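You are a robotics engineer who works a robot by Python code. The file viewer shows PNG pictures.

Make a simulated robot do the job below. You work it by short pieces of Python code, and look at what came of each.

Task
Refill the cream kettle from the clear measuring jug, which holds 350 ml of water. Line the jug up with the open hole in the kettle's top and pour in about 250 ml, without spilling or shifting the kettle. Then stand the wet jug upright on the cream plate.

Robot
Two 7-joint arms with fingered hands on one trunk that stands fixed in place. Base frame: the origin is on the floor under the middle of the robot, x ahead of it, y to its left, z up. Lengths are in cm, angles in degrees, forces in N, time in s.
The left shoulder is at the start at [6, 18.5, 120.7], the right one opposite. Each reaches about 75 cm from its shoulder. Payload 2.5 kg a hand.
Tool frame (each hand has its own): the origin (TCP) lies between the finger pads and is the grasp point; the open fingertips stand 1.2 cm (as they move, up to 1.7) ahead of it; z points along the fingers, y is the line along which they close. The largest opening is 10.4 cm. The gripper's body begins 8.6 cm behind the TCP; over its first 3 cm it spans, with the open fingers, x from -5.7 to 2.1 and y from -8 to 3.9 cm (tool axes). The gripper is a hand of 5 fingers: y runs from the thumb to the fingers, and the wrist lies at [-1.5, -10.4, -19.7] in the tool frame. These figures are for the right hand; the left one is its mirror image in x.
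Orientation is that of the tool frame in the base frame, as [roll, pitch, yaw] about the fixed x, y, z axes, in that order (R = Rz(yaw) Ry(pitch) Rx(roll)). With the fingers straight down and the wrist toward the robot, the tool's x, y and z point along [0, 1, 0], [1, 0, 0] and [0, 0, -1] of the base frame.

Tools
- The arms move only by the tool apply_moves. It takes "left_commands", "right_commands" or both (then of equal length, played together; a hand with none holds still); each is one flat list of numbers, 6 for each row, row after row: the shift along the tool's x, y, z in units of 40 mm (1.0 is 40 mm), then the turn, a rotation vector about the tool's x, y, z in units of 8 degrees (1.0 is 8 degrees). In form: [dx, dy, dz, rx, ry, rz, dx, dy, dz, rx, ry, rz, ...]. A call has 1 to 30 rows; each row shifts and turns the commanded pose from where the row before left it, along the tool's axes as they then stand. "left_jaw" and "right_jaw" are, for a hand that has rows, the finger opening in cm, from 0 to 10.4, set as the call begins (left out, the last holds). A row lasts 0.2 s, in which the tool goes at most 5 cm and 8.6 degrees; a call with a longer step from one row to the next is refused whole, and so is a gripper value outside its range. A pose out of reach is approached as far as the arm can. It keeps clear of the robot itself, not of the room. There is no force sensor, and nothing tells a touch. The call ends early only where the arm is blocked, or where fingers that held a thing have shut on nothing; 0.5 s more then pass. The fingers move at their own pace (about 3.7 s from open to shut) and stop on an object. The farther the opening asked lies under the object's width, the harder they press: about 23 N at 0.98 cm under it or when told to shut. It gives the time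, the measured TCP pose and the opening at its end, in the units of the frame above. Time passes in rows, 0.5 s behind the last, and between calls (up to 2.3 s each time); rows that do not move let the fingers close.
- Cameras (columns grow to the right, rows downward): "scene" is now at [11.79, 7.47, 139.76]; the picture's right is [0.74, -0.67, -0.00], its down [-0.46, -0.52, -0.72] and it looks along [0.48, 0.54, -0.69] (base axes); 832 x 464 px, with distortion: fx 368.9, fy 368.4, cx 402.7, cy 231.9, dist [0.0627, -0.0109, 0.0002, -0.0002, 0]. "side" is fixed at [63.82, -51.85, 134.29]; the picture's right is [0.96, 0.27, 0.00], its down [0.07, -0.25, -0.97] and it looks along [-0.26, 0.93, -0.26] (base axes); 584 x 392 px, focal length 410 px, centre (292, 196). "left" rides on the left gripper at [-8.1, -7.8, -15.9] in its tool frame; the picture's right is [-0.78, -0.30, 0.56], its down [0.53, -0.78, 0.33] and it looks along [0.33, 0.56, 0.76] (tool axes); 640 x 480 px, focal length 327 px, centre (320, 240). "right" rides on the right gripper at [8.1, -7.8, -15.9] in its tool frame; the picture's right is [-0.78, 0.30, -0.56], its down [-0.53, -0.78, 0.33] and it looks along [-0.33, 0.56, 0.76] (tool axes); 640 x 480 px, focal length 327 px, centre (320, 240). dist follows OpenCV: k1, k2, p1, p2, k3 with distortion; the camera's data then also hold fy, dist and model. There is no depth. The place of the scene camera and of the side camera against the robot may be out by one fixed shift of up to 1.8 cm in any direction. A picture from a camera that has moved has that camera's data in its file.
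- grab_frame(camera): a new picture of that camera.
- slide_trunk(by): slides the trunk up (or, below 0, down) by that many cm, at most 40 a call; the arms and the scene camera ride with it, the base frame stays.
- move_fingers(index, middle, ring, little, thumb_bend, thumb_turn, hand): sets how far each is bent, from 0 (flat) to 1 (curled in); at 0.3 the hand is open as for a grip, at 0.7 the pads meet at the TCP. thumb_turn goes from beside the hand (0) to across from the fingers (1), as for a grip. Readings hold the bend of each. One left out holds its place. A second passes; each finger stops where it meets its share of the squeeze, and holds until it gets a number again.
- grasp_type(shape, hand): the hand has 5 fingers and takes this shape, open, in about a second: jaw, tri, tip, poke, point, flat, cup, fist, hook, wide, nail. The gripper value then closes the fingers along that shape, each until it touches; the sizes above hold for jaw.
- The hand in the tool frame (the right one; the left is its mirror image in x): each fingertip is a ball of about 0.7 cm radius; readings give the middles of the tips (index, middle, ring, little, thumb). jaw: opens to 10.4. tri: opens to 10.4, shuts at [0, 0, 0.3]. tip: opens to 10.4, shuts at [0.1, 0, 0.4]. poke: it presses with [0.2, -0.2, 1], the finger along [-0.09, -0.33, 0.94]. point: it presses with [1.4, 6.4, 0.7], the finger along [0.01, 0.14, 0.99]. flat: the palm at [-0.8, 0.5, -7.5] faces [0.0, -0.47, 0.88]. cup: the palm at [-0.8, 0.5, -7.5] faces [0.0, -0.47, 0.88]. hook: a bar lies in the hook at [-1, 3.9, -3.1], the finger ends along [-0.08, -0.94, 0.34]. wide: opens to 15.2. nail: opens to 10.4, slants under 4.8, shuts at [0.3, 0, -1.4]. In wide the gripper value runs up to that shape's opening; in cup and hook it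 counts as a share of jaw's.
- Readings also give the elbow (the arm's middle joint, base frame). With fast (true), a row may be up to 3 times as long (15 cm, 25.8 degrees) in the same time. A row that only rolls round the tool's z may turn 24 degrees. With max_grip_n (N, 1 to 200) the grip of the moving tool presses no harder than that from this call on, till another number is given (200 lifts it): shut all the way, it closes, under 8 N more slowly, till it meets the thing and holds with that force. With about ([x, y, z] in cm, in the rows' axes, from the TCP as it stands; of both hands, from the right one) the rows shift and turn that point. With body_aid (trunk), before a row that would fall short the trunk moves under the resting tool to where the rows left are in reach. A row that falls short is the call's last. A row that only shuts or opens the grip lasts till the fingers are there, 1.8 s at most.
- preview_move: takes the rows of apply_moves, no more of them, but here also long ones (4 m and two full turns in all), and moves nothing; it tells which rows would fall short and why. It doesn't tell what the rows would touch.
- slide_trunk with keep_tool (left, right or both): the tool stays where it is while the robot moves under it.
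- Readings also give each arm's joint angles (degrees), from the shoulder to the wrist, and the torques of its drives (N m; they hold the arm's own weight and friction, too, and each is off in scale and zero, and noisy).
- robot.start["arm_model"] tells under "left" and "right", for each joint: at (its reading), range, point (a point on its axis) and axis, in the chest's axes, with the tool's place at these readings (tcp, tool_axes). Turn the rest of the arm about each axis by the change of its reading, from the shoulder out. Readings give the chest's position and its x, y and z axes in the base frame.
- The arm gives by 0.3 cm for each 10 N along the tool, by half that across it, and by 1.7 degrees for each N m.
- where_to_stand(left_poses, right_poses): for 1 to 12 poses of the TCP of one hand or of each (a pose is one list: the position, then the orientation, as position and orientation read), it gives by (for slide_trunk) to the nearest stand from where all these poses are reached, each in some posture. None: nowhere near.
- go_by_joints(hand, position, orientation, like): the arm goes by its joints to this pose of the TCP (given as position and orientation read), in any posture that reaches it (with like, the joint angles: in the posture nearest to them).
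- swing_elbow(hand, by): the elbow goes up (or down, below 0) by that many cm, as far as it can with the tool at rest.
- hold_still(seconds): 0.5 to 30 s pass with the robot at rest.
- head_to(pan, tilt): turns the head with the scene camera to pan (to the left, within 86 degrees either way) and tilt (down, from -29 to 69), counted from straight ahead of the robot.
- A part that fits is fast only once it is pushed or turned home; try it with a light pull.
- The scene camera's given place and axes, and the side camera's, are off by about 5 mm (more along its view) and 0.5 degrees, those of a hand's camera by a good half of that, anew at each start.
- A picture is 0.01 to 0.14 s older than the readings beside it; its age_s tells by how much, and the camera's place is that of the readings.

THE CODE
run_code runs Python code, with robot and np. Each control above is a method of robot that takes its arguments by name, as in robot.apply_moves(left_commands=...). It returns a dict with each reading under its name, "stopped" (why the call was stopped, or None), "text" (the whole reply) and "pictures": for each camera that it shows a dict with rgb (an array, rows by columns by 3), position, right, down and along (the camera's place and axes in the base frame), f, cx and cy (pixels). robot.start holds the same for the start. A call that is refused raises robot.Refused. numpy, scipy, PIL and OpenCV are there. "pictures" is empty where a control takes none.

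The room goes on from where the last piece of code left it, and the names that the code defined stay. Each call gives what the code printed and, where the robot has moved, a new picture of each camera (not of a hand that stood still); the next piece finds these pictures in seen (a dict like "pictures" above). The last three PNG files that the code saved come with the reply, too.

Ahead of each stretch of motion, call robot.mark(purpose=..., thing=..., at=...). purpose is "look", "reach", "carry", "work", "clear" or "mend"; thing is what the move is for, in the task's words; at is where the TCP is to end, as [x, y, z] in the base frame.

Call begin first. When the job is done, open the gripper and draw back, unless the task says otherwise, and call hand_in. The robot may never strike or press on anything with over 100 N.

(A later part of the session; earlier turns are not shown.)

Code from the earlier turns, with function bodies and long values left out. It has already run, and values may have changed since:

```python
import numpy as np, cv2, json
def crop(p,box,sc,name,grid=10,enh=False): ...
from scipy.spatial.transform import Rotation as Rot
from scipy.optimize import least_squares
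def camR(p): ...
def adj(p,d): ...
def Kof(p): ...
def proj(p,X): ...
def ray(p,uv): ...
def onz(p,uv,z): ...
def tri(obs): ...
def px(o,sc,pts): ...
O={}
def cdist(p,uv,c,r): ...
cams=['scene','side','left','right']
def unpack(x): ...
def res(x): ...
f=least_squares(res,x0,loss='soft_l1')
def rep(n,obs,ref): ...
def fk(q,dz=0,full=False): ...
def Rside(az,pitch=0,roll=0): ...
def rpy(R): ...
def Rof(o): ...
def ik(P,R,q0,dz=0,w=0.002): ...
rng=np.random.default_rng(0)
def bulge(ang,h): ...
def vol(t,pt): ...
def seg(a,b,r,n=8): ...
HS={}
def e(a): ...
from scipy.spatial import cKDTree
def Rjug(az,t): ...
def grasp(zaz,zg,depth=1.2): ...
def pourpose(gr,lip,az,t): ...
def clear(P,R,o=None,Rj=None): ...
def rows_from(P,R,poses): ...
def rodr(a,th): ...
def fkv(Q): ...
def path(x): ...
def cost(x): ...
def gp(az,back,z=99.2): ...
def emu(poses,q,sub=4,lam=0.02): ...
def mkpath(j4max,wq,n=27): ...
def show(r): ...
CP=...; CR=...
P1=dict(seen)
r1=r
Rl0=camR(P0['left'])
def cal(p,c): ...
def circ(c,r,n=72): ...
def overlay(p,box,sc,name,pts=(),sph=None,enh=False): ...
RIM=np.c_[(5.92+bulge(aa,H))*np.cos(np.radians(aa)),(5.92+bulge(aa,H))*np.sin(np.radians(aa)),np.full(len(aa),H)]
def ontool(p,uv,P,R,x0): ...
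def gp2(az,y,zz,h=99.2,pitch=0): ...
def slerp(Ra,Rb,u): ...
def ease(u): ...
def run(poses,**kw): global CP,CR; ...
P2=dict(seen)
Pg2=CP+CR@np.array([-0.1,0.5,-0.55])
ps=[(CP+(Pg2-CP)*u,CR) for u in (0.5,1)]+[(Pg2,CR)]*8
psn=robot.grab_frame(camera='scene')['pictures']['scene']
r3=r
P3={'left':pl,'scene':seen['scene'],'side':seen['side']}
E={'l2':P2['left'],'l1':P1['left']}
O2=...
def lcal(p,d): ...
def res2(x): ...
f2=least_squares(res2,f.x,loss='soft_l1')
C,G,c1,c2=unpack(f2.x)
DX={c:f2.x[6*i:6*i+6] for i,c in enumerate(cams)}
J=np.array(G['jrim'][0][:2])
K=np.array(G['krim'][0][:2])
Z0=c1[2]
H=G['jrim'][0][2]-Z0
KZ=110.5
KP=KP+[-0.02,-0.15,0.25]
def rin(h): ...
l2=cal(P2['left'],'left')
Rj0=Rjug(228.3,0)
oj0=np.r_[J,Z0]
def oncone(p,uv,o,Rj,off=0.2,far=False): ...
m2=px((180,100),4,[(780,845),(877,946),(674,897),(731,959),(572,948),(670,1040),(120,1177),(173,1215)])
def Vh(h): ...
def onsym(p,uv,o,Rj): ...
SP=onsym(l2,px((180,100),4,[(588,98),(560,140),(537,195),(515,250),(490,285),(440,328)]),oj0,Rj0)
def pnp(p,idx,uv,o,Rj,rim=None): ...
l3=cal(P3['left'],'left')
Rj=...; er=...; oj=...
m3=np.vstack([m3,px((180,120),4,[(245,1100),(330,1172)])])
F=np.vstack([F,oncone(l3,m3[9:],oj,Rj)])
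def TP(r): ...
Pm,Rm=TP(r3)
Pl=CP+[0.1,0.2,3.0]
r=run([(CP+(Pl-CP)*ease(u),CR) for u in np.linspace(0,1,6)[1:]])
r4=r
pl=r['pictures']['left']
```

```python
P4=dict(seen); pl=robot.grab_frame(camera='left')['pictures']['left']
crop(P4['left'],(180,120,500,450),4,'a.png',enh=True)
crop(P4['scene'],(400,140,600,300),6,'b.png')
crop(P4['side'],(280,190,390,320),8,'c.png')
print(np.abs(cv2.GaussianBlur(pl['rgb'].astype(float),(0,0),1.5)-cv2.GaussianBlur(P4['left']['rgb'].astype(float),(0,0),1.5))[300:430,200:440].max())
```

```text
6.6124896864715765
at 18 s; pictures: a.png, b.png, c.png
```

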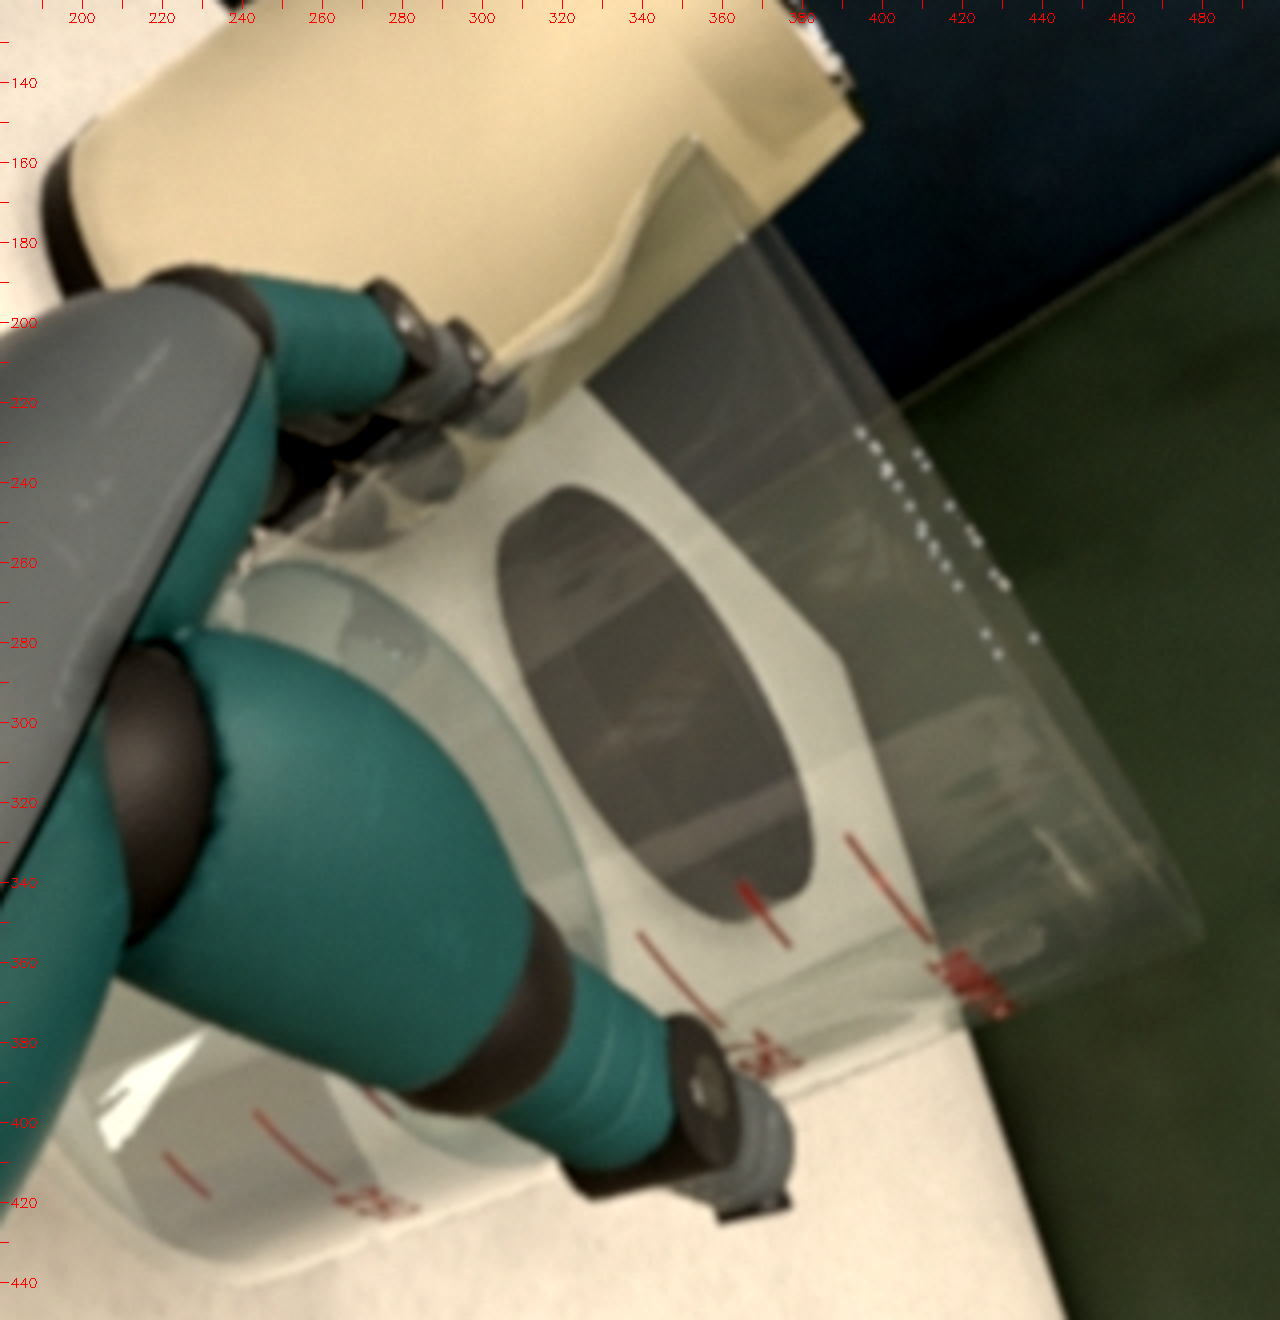

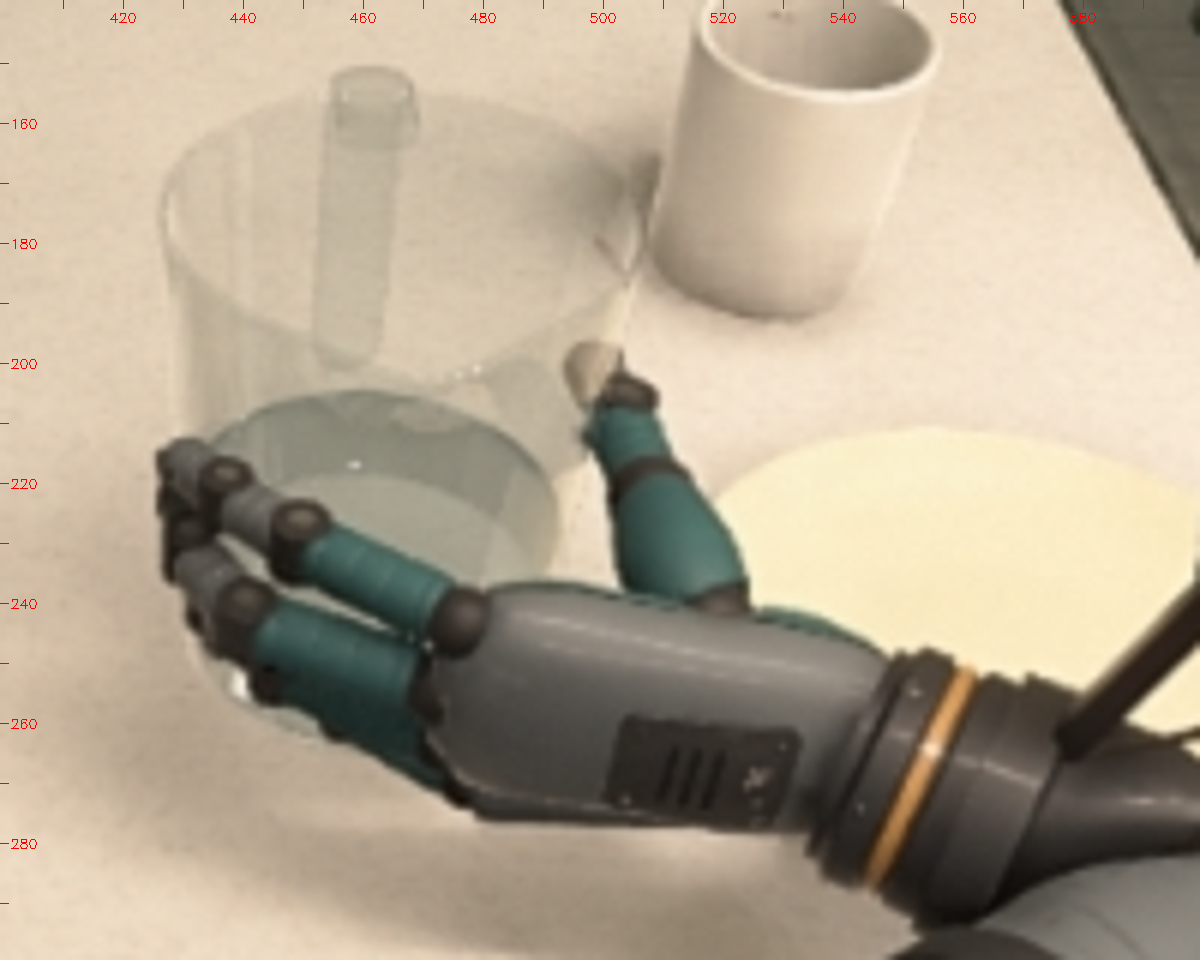

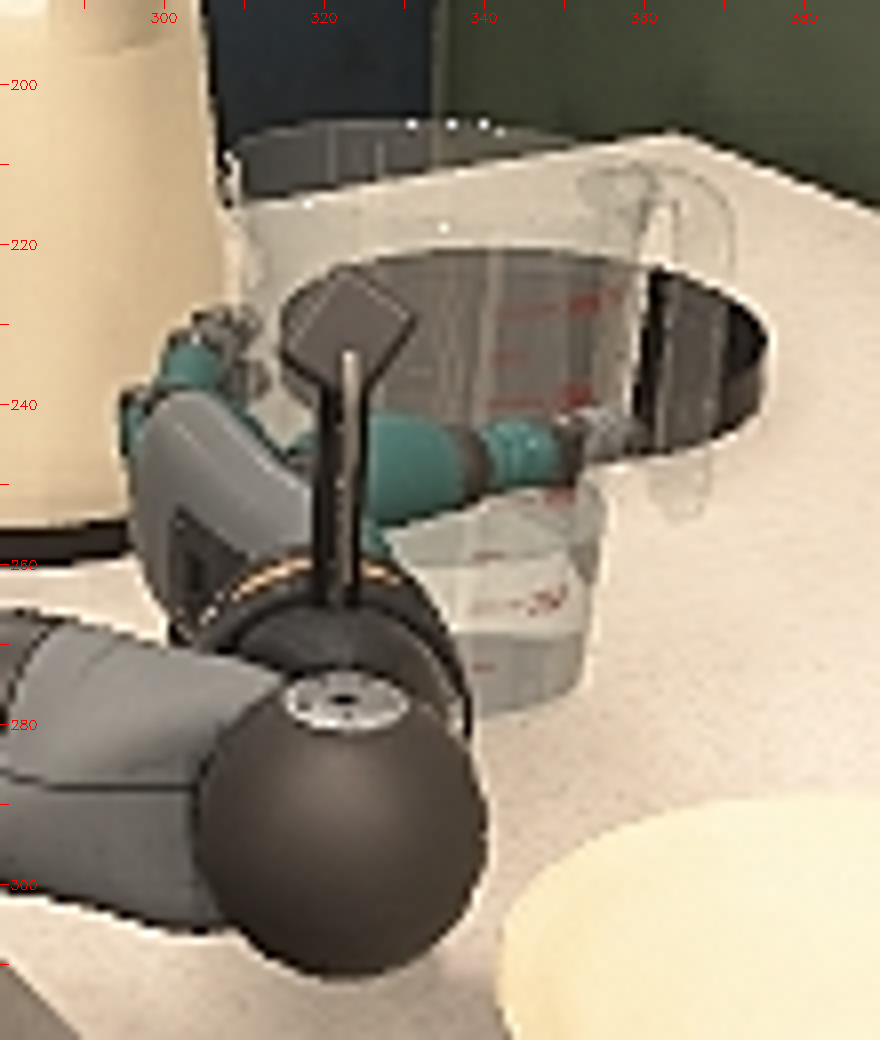

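```python
m4=px((180,120),4,[(847,833),(932,943),(741,882),(790,947),(638,931),(725,1029),(164,1153),(210,1197),(692,135),(255,1110),(337,1187)])
l4=cal(P4['left'],'left')
oj,Rj,er=pnp(l4,list(range(11)),m4,oj,Rj,px((180,120),4,[(860,432),(887,470),(922,528),(957,586),(997,654),(918,453),(972,532),(1005,583),(1034,637),(775,220),(1200,925)]))
Pm,Rm=TP(r4)
print(oj,Rot.from_matrix(Rj).as_euler('ZYX',degrees=True),er,'axis in tool',Rm.T@(oj+Rj@[0,0,8.2]-Pm),Rm.T@Rj[:,2])
tj=(Pm+np.array(r4['left_fingertips'])@Rm.T-oj)@Rj
print(np.c_[tj,np.hypot(tj[:,0],tj[:,1])-rin(tj[:,2])-0.2,np.degrees(np.arctan2(tj[:,1],tj[:,0]))])
def red(p):
    a=p['rgb'].astype(np.float32); v=np.log((a[...,0]+8)/(a[...,1]+8)); return np.clip(v-0.09,0,0.35).astype(np.float32)
def track(pa,pb,pts,w=14,sr=14):
    A=cv2.GaussianBlur(red(pa),(0,0),1);Bb=cv2.GaussianBlur(red(pb),(0,0),1); out=[]
    for u,v in np.round(pts).astype(int):
        T=A[v-w:v+w+1,u-w:u+w+1]; S_=Bb[v-w-sr:v+w+sr+1,u-w-sr:u+w+sr+1]
        m=cv2.matchTemplate(S_,T,cv2.TM_CCOEFF_NORMED); mm=cv2.resize(m,None,fx=10,fy=10,interpolation=cv2.INTER_CUBIC)
        _,mx,_,loc=cv2.minMaxLoc(mm); out.append([(loc[0]+.5)/10-.5-sr,(loc[1]+.5)/10-.5-sr,mx])
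    return np.array(out)
print(track(P3['left'],P4['left'],m3[[0,1,2,3,4,6,7,9,10]]),(m4-m3)[[0,1,2,3,4,6,7,9,10]])
```

```text
[49.18 33.68 93.84] [-136.97   -3.18    2.04] 0.2799925828924224 axis in tool [0.18 0.38 1.3 ] [-1.    0.01  0.07]
[[  3.75  -4.89   8.82   0.59 -52.5 ]
 [  3.46  -4.95   7.08   0.6  -55.09]
 [  3.47  -4.67   5.56   0.49 -53.37]
 [  4.93  -3.66   3.92   0.94 -36.62]
 [ -1.63   5.87   8.26   0.57 105.56]]
[[ 9.65  4.35  0.91]
 [ 5.75  2.35  0.81]
 [ 6.55  0.45  0.85]
 [ 5.65 -0.65  0.86]
 [ 7.55  2.45  0.97]
 [ 0.65  3.35  1.01]
 [ 0.65  3.35  1.  ]
 [ 1.75  2.35  0.99]
 [ 1.45  2.85  0.93]] [[9.   2.5 ]
 [6.25 2.5 ]
 [8.5  1.75]
 [6.75 1.75]
 [8.   2.25]
 [0.5  3.25]
 [0.   3.5 ]
 [2.5  2.5 ]
 [1.75 3.75]]
at 18 s; pictures: none, as the robot has not moved
```

```python
r=robot.hold_still(seconds=2.0); show(r); r5=r
pl5=robot.grab_frame(camera='left')['pictures']['left']
print(track(P4['left'],pl5,m4[[0,1,2,3,4,6,7,9,10]]))
```

```text
{'stopped': None, 't': 20.1, 'left_position': [49.15, 32.89, 102.16], 'left_orientation': [106.1, 90.0, 173.9], 'left_grip_width': 10.28, 'left_shape': 'wide', 'left_bend': [0.27, 0.28, 0.29, 0.31, 0.34, 0.97], 'left_fingertips': [[-0.47, 6.52, -0.03], [1.29, 6.32, 0.17], [2.82, 6.15, -0.02], [4.29, 5.83, -2.02], [0.04, -5.52, 0.34]], 'left_joint angles': [44.0, -6.3, -8.5, 46.1, 91.2, 115.4, -0.2], 'left_joint torques': [13.29, 0.03, -1.35, 4.74, -2.29, -0.01, 0.08], 'left_elbow': [26.18, 15.29, 102.82], 'chest position': [0.57, 0.05, 120.73]}
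[[-1.55 -2.45  0.96]
 [-1.45 -2.15  1.  ]
 [-0.55 -1.45  1.  ]
 [ 0.35 -0.35  1.01]
 [-0.55 -1.55  1.01]
 [ 0.25 -1.25  1.01]
 [ 0.25 -1.25  1.01]
 [ 0.55 -0.65  1.  ]
 [ 0.45 -0.75  0.99]]
at 20 s; pictures: scene, left, side
```

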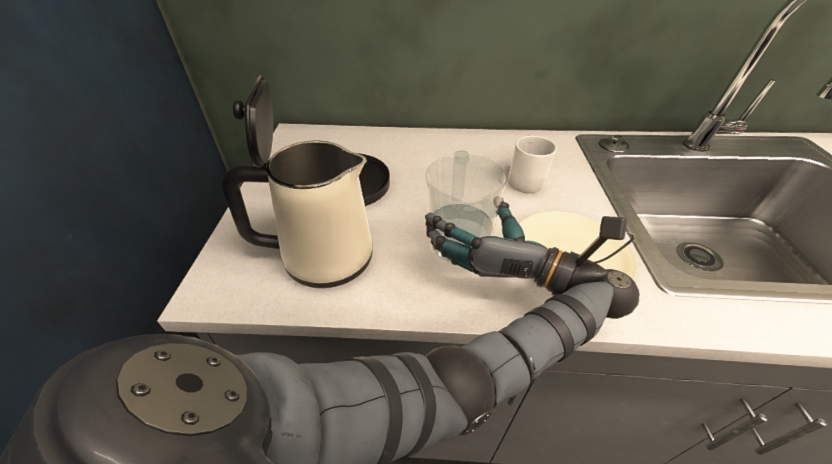

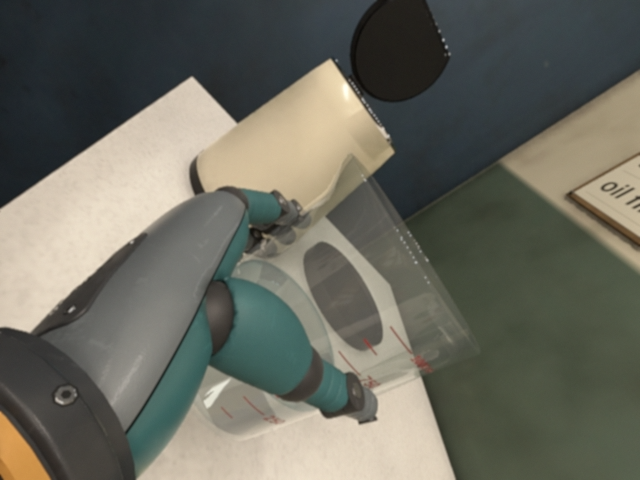

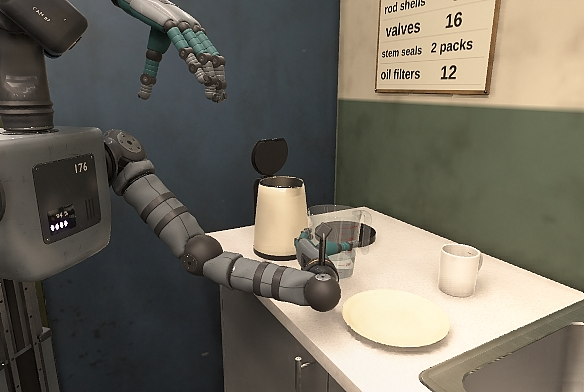

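```python
IDX=[0,1,4,6,7,9,10]
t5=track(P4['left'],pl5,m4[IDX]); 
o5,R5,er=pnp(cal(pl5,'left'),IDX+[8],np.vstack([m4[IDX]+t5[:,:2],m4[8]+[-1.5,-2]]),oj,Rj)
Pm,Rm=TP(r5); print(o5,Rot.from_matrix(R5).as_euler('ZYX',degrees=True),er,Rm.T@(o5+R5@[0,0,8.2]-Pm))
gr=(R5.T@(Pm-o5),R5.T@Rm); print(gr)
TIP=np.array([7.15,0,H])
HS['wrist']=np.array(seg([1.5,-5,-12.5],[1.5,-10.4,-19.7],3.4)+[[1.5,-10.4,-19.7,3.8]])
HS['cam']=np.array(seg([-8.4,-8.4,-16.7],[-2,-8,-16.5],1.2,4)+[[-8.4,-8.4,-16.7,2.3]])
HS['palm']=np.array(sum([seg([x,-4,-11.2],[x,3.0,-7.8],1.5) for x in (-0.8,0.5,1.8,3,4.2)],[]))
HS['fing']=np.array(sum([seg([x,3,-7.8],[x,5.4,-4],1.0,4)+seg([x,5.4,-4],[x,6.4,0],0.9,4) for x in (-1.3,1,3,4.8)],[])+seg([-.5,-2.5,-8.5],[0,-4.3,-4.5],1.6,4)+seg([0,-4.3,-4.5],[0,-5.6,0],1,4))
for az in (110,118,125,135,150,170):
  for back in (2.7,3.5):
    out=[]
    for t in (42,50,55,60,68,72):
        for hh in np.arange(2,16,0.25):
            lip=np.r_[K,KZ+hh]-back*e(az)+0.5*e(az+90)
            P,R,o,Rj_=pourpose(gr,lip,az,t); c=clear(P,R,o,Rj_)
            if min(c.values())>=1.2: break
        out.append((t,float(hh),min(c,key=c.get)))
    q,er=ik(P,R,np.array([0,30,0,90,90,70,60.]))
    print(az,back,out,q.round(0))
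for t in (50,55,60,68):
    P,R,o,Rj_=pourpose(gr,np.zeros(3),0,t); A=np.vstack(list(HS.values())); W=P+A[:,:3]@R.T
    d=np.hypot(W[:,0],W[:,1])-A[:,3]; d[W[:,2]>0]=99; i=d.argmin(); print(t,'hand to the plumb line',d[i].round(2),W[i])
```

```text
[49.12 33.76 93.94] [-137.95   -2.38    1.83] 0.48411503536948186 [0.03 0.44 1.21]
(array([0.9 , 0.92, 8.17]), array([[-0.04,  0.43, -0.9 ],
       [-0.03, -0.9 , -0.43],
       [-1.  ,  0.01,  0.05]]))
110 2.7 [(42, 10.5, 'palm'), (50, 8.75, 'palm'), (55, 8.0, 'palm'), (60, 7.25, 'palm'), (68, 6.5, 'palm'), (72, 5.75, 'palm')] [-49.  38.  34. 135.  90.  30. 116.]
110 3.5 [(42, 9.5, 'palm'), (50, 8.0, 'palm'), (55, 7.5, 'palm'), (60, 6.75, 'palm'), (68, 5.5, 'palm'), (72, 3.75, 'palm')] [-51.  42.  28. 133.  87.  38. 117.]
118 2.7 [(42, 10.5, 'palm'), (50, 8.75, 'palm'), (55, 8.0, 'palm'), (60, 7.25, 'palm'), (68, 6.5, 'palm'), (72, 5.75, 'palm')] [-38.  36.  27. 136. 104.  33.  92.]
118 3.5 [(42, 9.5, 'palm'), (50, 8.0, 'palm'), (55, 7.5, 'palm'), (60, 6.75, 'palm'), (68, 5.5, 'palm'), (72, 3.75, 'palm')] [-39.  39.  21. 133.  98.  39.  98.]
125 2.7 [(42, 10.5, 'palm'), (50, 8.75, 'palm'), (55, 8.0, 'palm'), (60, 7.25, 'palm'), (68, 6.5, 'palm'), (72, 5.75, 'palm')] [-31.  38.  20. 134. 110.  42.  81.]
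125 3.5 [(42, 9.5, 'palm'), (50, 8.25, 'palm'), (55, 7.5, 'palm'), (60, 6.75, 'palm'), (68, 5.5, 'palm'), (72, 4.25, 'palm')] [-30.  39.  15. 132. 105.  45.  84.]
135 2.7 [(42, 11.25, 'palm'), (50, 9.25, 'palm'), (55, 8.25, 'palm'), (60, 7.5, 'palm'), (68, 6.5, 'palm'), (72, 6.25, 'palm')] [-19.  39.  11. 131. 114.  53.  68.]
135 3.5 [(42, 10.25, 'palm'), (50, 8.5, 'palm'), (55, 7.75, 'palm'), (60, 7.25, 'palm'), (68, 6.25, 'palm'), (72, 5.75, 'palm')] [-17.  39.   8. 130. 112.  54.  68.]
150 2.7 [(42, 12.0, 'palm'), (50, 10.25, 'palm'), (55, 9.25, 'palm'), (60, 8.5, 'palm'), (68, 7.25, 'palm'), (72, 6.75, 'palm')] [ -2.  34.   3. 122. 110.  62.  56.]
150 3.5 [(42, 11.5, 'palm'), (50, 9.75, 'palm'), (55, 8.75, 'palm'), (60, 8.0, 'palm'), (68, 6.75, 'palm'), (72, 6.5, 'palm')] [ -0.  33.   2. 120. 109.  62.  56.]
170 2.7 [(42, 11.75, 'palm'), (50, 10.0, 'palm'), (55, 9.0, 'palm'), (60, 8.25, 'palm'), (68, 7.0, 'palm'), (72, 6.5, 'palm')] [ 15.  26.   0. 103.  98.  70.  52.]
170 3.5 [(42, 11.25, 'palm'), (50, 9.5, 'palm'), (55, 8.5, 'palm'), (60, 7.75, 'palm'), (68, 6.75, 'palm'), (72, 6.5, 'palm')] [ 16.  25.  -0. 101.  97.  70.  52.]
50 hand to the plumb line 1.99 [-3.09  1.62 -5.34]
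55 hand to the plumb line 2.4 [-3.55  1.62 -5.05]
60 hand to the plumb line 2.79 [-3.97  1.62 -4.72]
68 hand to the plumb line 3.37 [-4.35  0.37 -3.2 ]
at 20 s; pictures: none, as the robot has not moved
```

```python
AZ=125
def lipat(t,back=3.2): return np.r_[K,KZ+np.interp(t,[30,40,50,55,60,68,75],[13.3,10.8,8.7,7.95,7.25,6.3,5.7])]-back*e(AZ)+0.3*e(AZ+90)
CM=np.array([0,0,7.])
def tool_of(o,Rj): return o+Rj@gr[0],Rj@gr[1]
def jug_of(P,R): Rj=R@gr[1].T; return P-Rj@gr[0],Rj
oa,Ra=jug_of(CP,CR); _,_,ob,Rb=pourpose(gr,lipat(40),AZ,40)
ea=Rot.from_matrix(Ra).as_euler('ZYX',degrees=True); ea[0]%=360
ca=oa+Ra@CM; cb=ob+Rb@CM
ps=[]
for u in np.linspace(0,1,25)[1:]:
    w=ease(u); wz=ease(min(1,u/0.8)); wt=ease(np.clip((u-0.25)/0.75,0,1))
    R=Rot.from_euler('ZYX',[ea[0]+(AZ-ea[0])*w,ea[1]+(40-ea[1])*wt,ea[2]*(1-w)],degrees=True).as_matrix()
    c=ca+(cb-ca)*[wt,wt,wz]; o=c-R@CM; ps.append(tool_of(o,R))
    print(ps[-1][0],clear(*ps[-1],o,R))
if min(min(clear(*p).values()) for p in ps)>1.0:
    robot.mark(purpose='carry',thing='clear measuring jug',at=[float(v) for v in ps[-1][0]])
    r=run(ps); r6=r
```

```text
[ 49.4   33.06 102.45] {'palm': 16.5, 'fing': 9.8, 'wrist': 23.9, 'cam': 30.0, 'jug': 9.0}
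[ 49.37  33.06 102.88] {'palm': 16.3, 'fing': 9.7, 'wrist': 23.8, 'cam': 29.9, 'jug': 8.9}
[ 49.32  33.07 103.56] {'palm': 16.0, 'fing': 9.7, 'wrist': 23.5, 'cam': 29.6, 'jug': 8.8}
[ 49.26  33.08 104.45] {'palm': 15.6, 'fing': 9.6, 'wrist': 23.2, 'cam': 29.3, 'jug': 8.8}
[ 49.18  33.09 105.52] {'palm': 15.1, 'fing': 9.2, 'wrist': 22.7, 'cam': 28.9, 'jug': 8.9}
[ 49.09  33.11 106.74] {'palm': 14.6, 'fing': 8.7, 'wrist': 22.2, 'cam': 28.4, 'jug': 9.1}
[ 48.9   33.17 108.07] {'palm': 13.7, 'fing': 8.1, 'wrist': 21.3, 'cam': 27.9, 'jug': 9.1}
[ 48.52  33.31 109.48] {'palm': 12.7, 'fing': 7.7, 'wrist': 20.2, 'cam': 26.9, 'jug': 8.9}
[ 47.99  33.52 110.92] {'palm': 11.5, 'fing': 7.3, 'wrist': 18.9, 'cam': 25.8, 'jug': 8.7}
[ 47.33  33.79 112.38] {'palm': 10.3, 'fing': 6.8, 'wrist': 17.6, 'cam': 24.4, 'jug': 8.3}
[ 46.57  34.13 113.82] {'palm': 9.0, 'fing': 6.2, 'wrist': 16.3, 'cam': 22.8, 'jug': 7.9}
[ 45.73  34.52 115.2 ] {'palm': 7.8, 'fing': 5.5, 'wrist': 14.7, 'cam': 21.1, 'jug': 7.5}
[ 44.85  34.95 116.49] {'palm': 6.6, 'fing': 4.8, 'wrist': 13.2, 'cam': 19.5, 'jug': 7.1}
[ 43.94  35.42 117.67] {'palm': 5.6, 'fing': 4.2, 'wrist': 11.7, 'cam': 17.9, 'jug': 6.9}
[ 43.03  35.91 118.7 ] {'palm': 4.7, 'fing': 3.9, 'wrist': 10.3, 'cam': 16.4, 'jug': 6.7}
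[ 42.15  36.4  119.55] {'palm': 4.0, 'fing': 3.6, 'wrist': 9.0, 'cam': 15.0, 'jug': 6.6}
[ 41.31  36.88 120.19] {'palm': 3.4, 'fing': 3.4, 'wrist': 7.9, 'cam': 13.7, 'jug': 6.5}
[ 40.53  37.33 120.6 ] {'palm': 3.0, 'fing': 3.1, 'wrist': 6.9, 'cam': 12.0, 'jug': 6.5}
[ 39.83  37.75 120.73] {'palm': 2.6, 'fing': 2.8, 'wrist': 6.0, 'cam': 10.5, 'jug': 6.3}
[ 39.22  38.11 120.68] {'palm': 2.2, 'fing': 2.5, 'wrist': 5.3, 'cam': 9.2, 'jug': 6.1}
[ 38.73  38.41 120.62] {'palm': 1.9, 'fing': 2.3, 'wrist': 4.7, 'cam': 8.4, 'jug': 5.9}
[ 38.35  38.63 120.58] {'palm': 1.7, 'fing': 2.2, 'wrist': 4.3, 'cam': 7.7, 'jug': 5.8}
[ 38.11  38.78 120.55] {'palm': 1.5, 'fing': 2.0, 'wrist': 4.0, 'cam': 7.3, 'jug': 5.7}
[ 38.03  38.83 120.54] {'palm': 1.5, 'fing': 2.0, 'wrist': 3.9, 'cam': 7.1, 'jug': 5.7}
{'stopped': None, 't': 25.5, 'left_position': [37.76, 38.66, 120.54], 'left_orientation': [-24.0, 47.4, -52.7], 'left_grip_width': 10.31, 'left_shape': 'wide', 'left_bend': [0.27, 0.28, 0.29, 0.31, 0.33, 0.97], 'left_fingertips': [[-0.55, 6.5, -0.04], [1.18, 6.26, 0.16], [2.81, 6.2, 0.03], [4.29, 5.83, -2.02], [0.04, -5.52, 0.34]], 'left_joint angles': [-36.9, 31.9, 40.1, 136.9, 145.3, 15.1, 27.7], 'left_joint torques': [2.45, 4.78, 4.49, 4.91, -0.41, -0.44, 0.13], 'left_elbow': [-6.16, 33.94, 102.22], "left joints allow a turn about the tool's z of": [40.0, -40.0], 'chest position': [0.17, 0.33, 120.66]}
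err [-0.27 -0.17 -0.  ] [-0.28  0.07 -0.17]
at 25 s; pictures: scene, left, side
```

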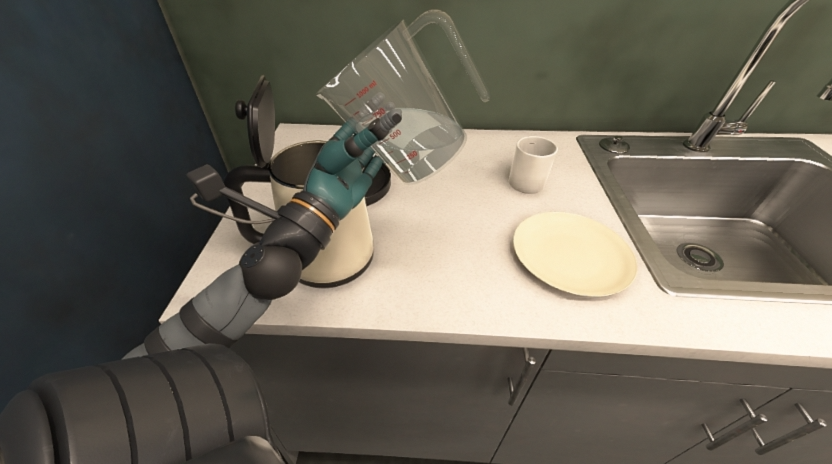

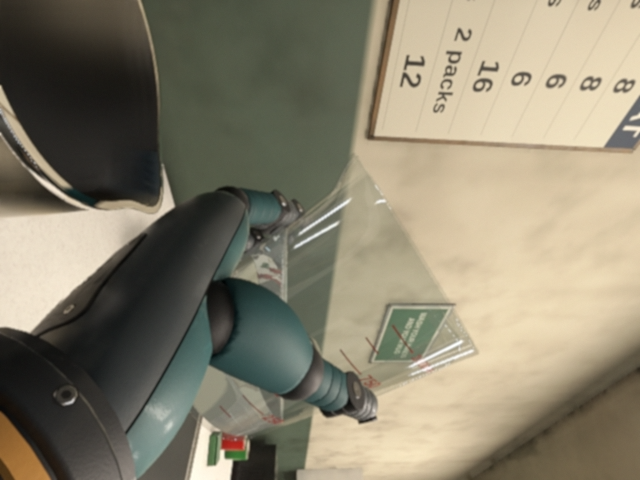

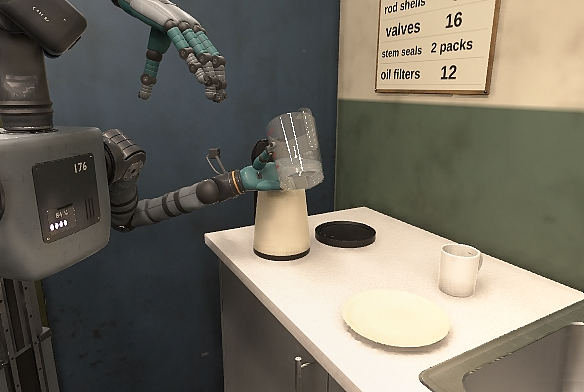

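```python
P6=dict(seen)
crop(P6['left'],(180,120,500,450),4,'a.png',enh=True)
crop(P6['scene'],(300,0,500,200),6,'b.png')
Pm,Rm=TP(r6); o6,R6=jug_of(Pm,Rm); lip=o6+R6@TIP
plumb=lip+np.outer(np.arange(0,lip[2]-KZ,0.5),[0,0,-1])
overlay(cal(P6['left'],'left'),(0,0,500,450),2,'c.png',[circ(*G['krim']),o6+RIM@R6.T,plumb,o6+F@R6.T])
```

```text
at 25 s; pictures: a.png, b.png, c.png
```

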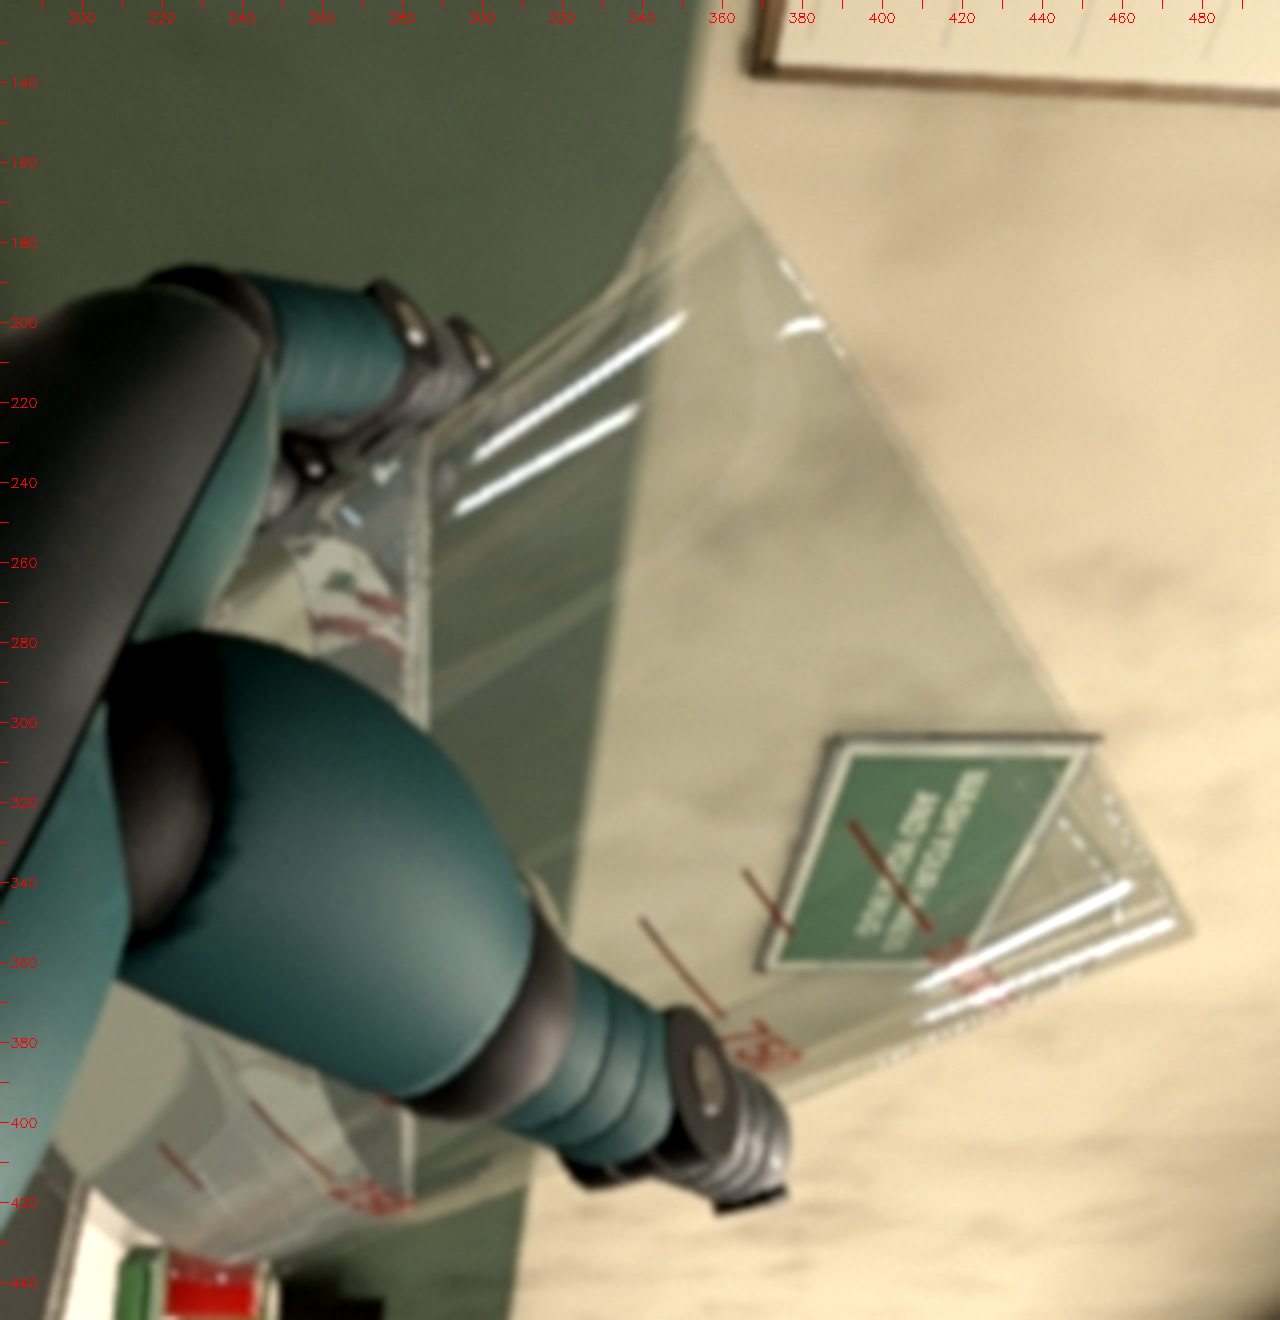

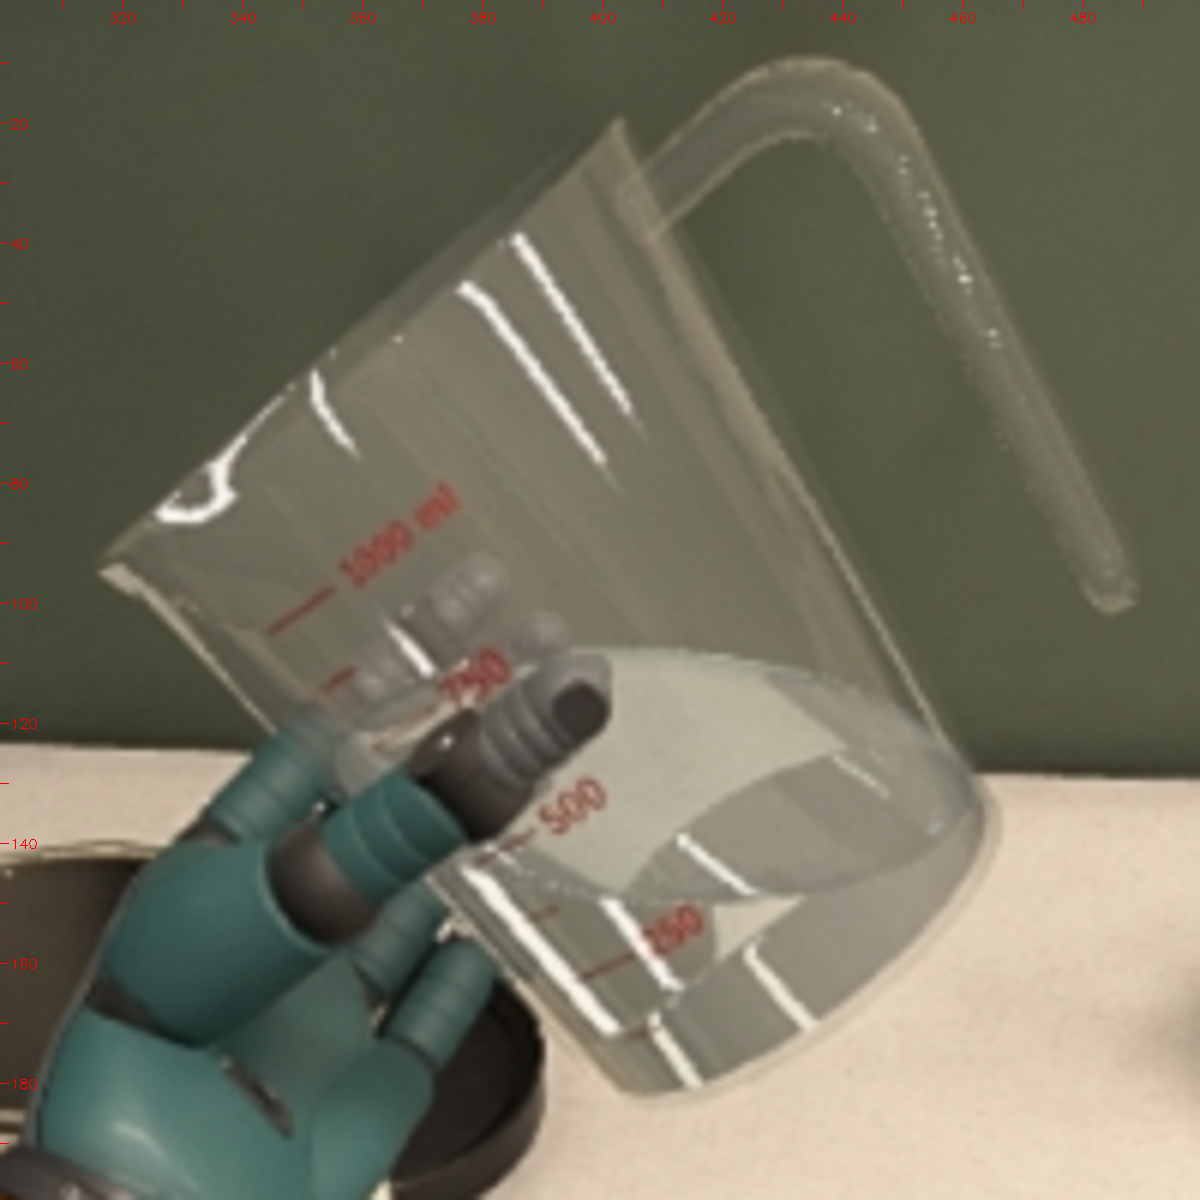

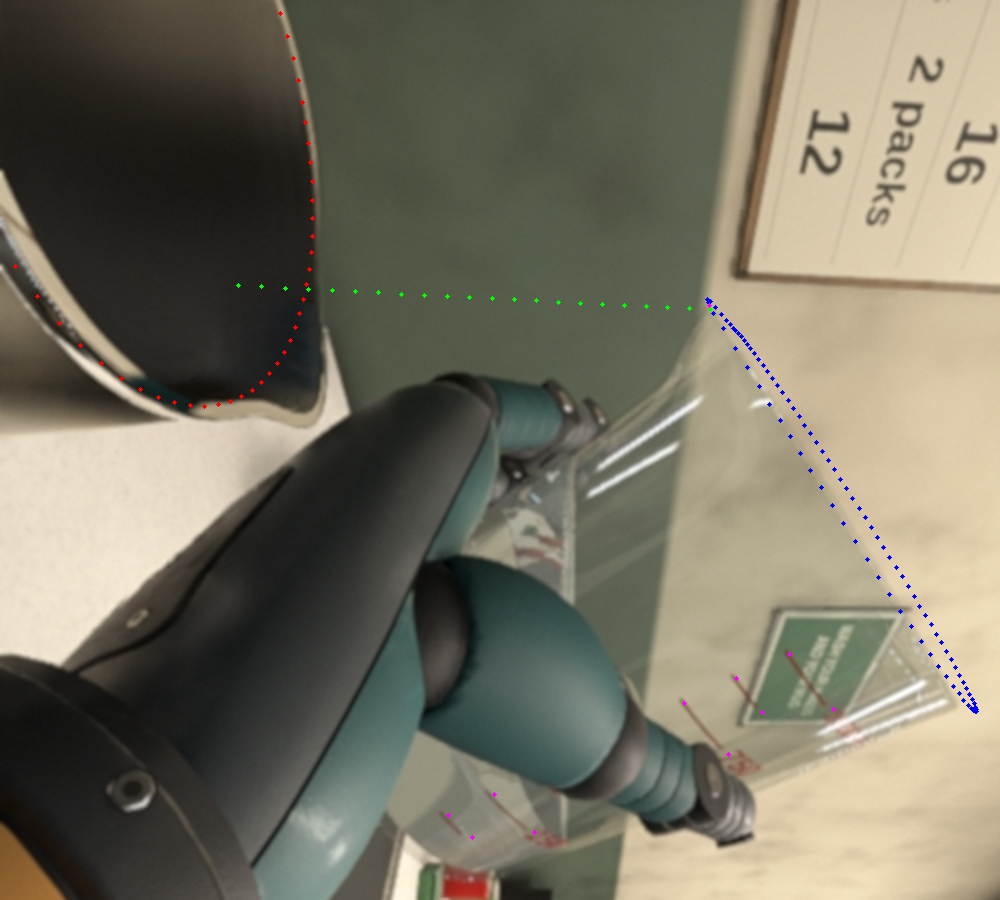

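```python
def injug(p,o,R):
    q=dict(p); q['position']=R.T@(p['position']-o); q['right'],q['down'],q['along']=(R.T@camR(p)).T; return q
def pnp2(views,o,Rj):
    def rr(x):
        R=Rot.from_rotvec(x[3:6]).as_matrix()@Rj; r_=[]
        for k,(p,idx,uv,rim) in enumerate(views):
            q=injug(p,o+x[:3]+(x[6:9] if k else 0),R); r_+=list((proj(q,F[idx])-uv).ravel())
            if rim is not None: r_+=list(cdist(q,rim,(0,0,H),5.91)*0.5)
        return np.r_[r_,x[6:9]*1.5]
    f_=least_squares(rr,np.zeros(9)); return o+f_.x[:3],Rot.from_rotvec(f_.x[3:6]).as_matrix()@Rj,np.sqrt(np.mean(f_.fun**2)),f_.x[6:9]
l6=cal(P6['left'],'left'); s6=cal(P6['scene'],'scene')
m6=px((180,120),4,[(851,820),(933,933),(743,869),(793,936),(640,917),(725,1018),(161,1143),(204,1190),(700,135),(251,1099),(333,1180)])
ms6=px((300,0),6,[(268,634),(335,590),(322,692),(355,672),(99,570),(582,980),(636,956)])
o6,R6,er,sh=pnp2([(l6,list(range(11)),m6,None),(s6,[0,1,2,3,8,9,10],ms6,px((300,0),6,[(618,124),(399,338),(503,243),(335,352)]))],o6,R6)
print(o6,Rot.from_matrix(R6).as_euler('ZYX',degrees=True),er,sh,'in tool',Rm.T@(o6+R6@[0,0,8.2]-Pm),Rm.T@R6[:,2])
lip=o6+R6@TIP; print('lip',(lip-np.r_[K,KZ])@np.c_[e(AZ),e(AZ+90),[0,0,1]])
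print(onsym(l6,px((180,120),4,[(700,135),(660,200),(625,262),(590,305),(500,372)]),o6,R6))
print(onsym(s6,px((300,0),6,[(99,572),(135,597),(190,655),(262,735)]),o6+sh,R6))
gg=np.mgrid[-7.4:7.4:0.1,-6:6:0.1,0.3:H:0.1].reshape(3,-1).T; gg=gg+rng.uniform(-.05,.05,gg.shape)
def bulge(ang,h): return 1.25*np.exp(-(ang/17.)**2)*np.clip((h-(H-2.5))/2.5,0,1)
GV=gg[np.hypot(gg[:,0],gg[:,1])<rin(gg[:,2])+bulge(np.degrees(np.arctan2(gg[:,1],gg[:,0])),gg[:,2])]
def Vlev(R,z): return (GV@R[2]<z).sum()*1e-3
def lev(R,V): return np.partition(GV@R[2],int(V*1000))[int(V*1000)]
for n,p,o,uv,far in (('scene far',s6,o6+sh,px((300,0),6,[(640,648),(740,655),(830,680),(920,725)]),True),('scene near',s6,o6+sh,px((300,0),6,[(600,893),(700,903),(800,896),(900,872)]),False),('left near',l6,o6,px((180,120),4,[(408,600),(407,680),(405,1150)]),False),('left far',l6,o6,px((180,120),4,[(428,600),(428,700)]),True)):
    X=oncone(p,uv,o,R6,0,far); z=X@R6[2]; print(n,z,[round(Vlev(R6,v)) for v in z])
print('350 ->',lev(R6,350))
TI=np.array([7.05,0,H]); ROOT=np.array([rin(H-2.5),0,H-2.5]); PLAIN=np.array([rin(H),0,H])
for t in (50,52,54,56,58,60,62,64,65,66,67,68,69,70,72,74,76): print(t,[round(vol(t,p)) for p in (np.array([7.25,0,H]),TI,ROOT,PLAIN)])
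```

```text
[ 41.85  34.43 114.42] [126.62  38.29   2.36] 0.5264977896964391 [-0.14  0.6  -0.57] in tool [0.3  0.67 1.15] [-1.    0.01  0.09]
lip [-3.25  0.44 10.78]
[[ 7.22  0.   14.44]
 [ 6.82  0.   13.64]
 [ 6.4   0.   12.86]
 [ 6.18  0.   12.19]
 [ 6.09  0.   10.74]]
[[ 7.49  0.   14.34]
 [ 7.2   0.   13.56]
 [ 7.05  0.   12.06]
 [ 6.92  0.    9.96]]
scene far [3.92 4.04 4.03 4.17] [369, 382, 380, 395]
scene near [3.95 3.85 3.81 3.71] [373, 361, 358, 348]
left near [3.58 3.61 3.72] [333, 337, 349]
left far [3.65 3.69] [341, 345]
350 -> 3.7368184327879237
50 [445, 466, 401, 600]
52 [397, 418, 367, 559]
54 [349, 370, 333, 515]
56 [304, 324, 300, 470]
58 [260, 280, 269, 424]
60 [220, 238, 239, 380]
62 [182, 199, 211, 337]
64 [147, 163, 184, 296]
65 [130, 146, 171, 276]
66 [115, 130, 159, 257]
67 [100, 115, 147, 238]
68 [86, 100, 135, 220]
69 [73, 86, 124, 202]
70 [61, 73, 113, 184]
72 [40, 50, 93, 151]
74 [22, 30, 74, 121]
76 [10, 15, 56, 92]
at 25 s; pictures: none, as the robot has not moved
```

```python
gr=(R6.T@(Pm-o6),R6.T@Rm)
def lipat(t,back=3.2): return np.r_[K,KZ+np.interp(t,[30,40,50,55,60,68,75],[13.3,10.8,8.8,8.05,7.35,6.4,5.8])]-back*e(AZ)
oa,Ra=jug_of(CP,CR); ea=Rot.from_matrix(Ra).as_euler('ZYX',degrees=True); la=oa+Ra@TIP-lipat(ea[1]); print(ea,la)
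T=np.r_[39.3,41.3,43.8,46.3,48.6,50.5,52,53,np.linspace(53.7,65,22)]
ps=[]; cl=[]
for i,t in enumerate(T):
    w=1-ease(min(1,(i+1)/7)); R=Rot.from_euler('ZYX',[AZ+(ea[0]-AZ)*w,t,ea[2]*w],degrees=True).as_matrix()
    o=lipat(t)+la*w-R@TIP; ps.append(tool_of(o,R)); cl.append(min(clear(ps[-1][0]+[-.27,-.17,0],ps[-1][1],o,R).values()))
print(cl)
def snap():
    out={}
    for c in ('left','scene'): out[c]=robot.grab_frame(camera=c)['pictures'][c]
    return out
if min(cl)>=1.0:
    robot.mark(purpose='work',thing='water from the clear measuring jug into the cream kettle',at=[float(v) for v in ps[-1][0]])
    r=run(ps); r7=r; P7=snap()
    crop(P7['left'],(0,0,500,450),3,'a.png',grid=20)
    crop(P7['scene'],(260,0,500,200),5,'b.png')
```

```text
[126.61  38.1    2.08] [-0.08 -0.14 -0.46]
[1.5, 1.6, 1.6, 1.6, 1.7, 1.6, 1.6, 1.6, 1.6, 1.7, 1.7, 1.7, 1.6, 1.6, 1.6, 1.6, 1.6, 1.6, 1.5, 1.5, 1.5, 1.5, 1.5, 1.5, 1.5, 1.5, 1.5, 1.5, 1.6, 1.6]
{'stopped': None, 't': 31.8, 'left_position': [37.62, 39.17, 120.36], 'left_orientation': [-23.3, 20.5, -52.0], 'left_grip_width': 10.32, 'left_shape': 'wide', 'left_bend': [0.27, 0.28, 0.29, 0.31, 0.33, 0.97], 'left_fingertips': [[-0.55, 6.5, -0.04], [1.18, 6.26, 0.16], [2.76, 6.09, -0.01], [4.29, 5.83, -2.02], [0.04, -5.52, 0.34]], 'left_joint angles': [-16.8, 9.4, 30.5, 134.0, 135.3, 9.6, 35.9], 'left_joint torques': [4.59, 3.82, 1.44, 6.45, -0.2, -0.83, 0.02], 'left_elbow': [-0.09, 23.89, 94.91], "left joints allow a turn about the tool's z of": [10.0, -160.0], 'chest position': [0.24, 0.12, 120.77]}
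err [-0.13 -0.26 -0.12] [-0.15 -0.07  0.01]
at 33 s; pictures: scene, left, side, a.png, b.png
```

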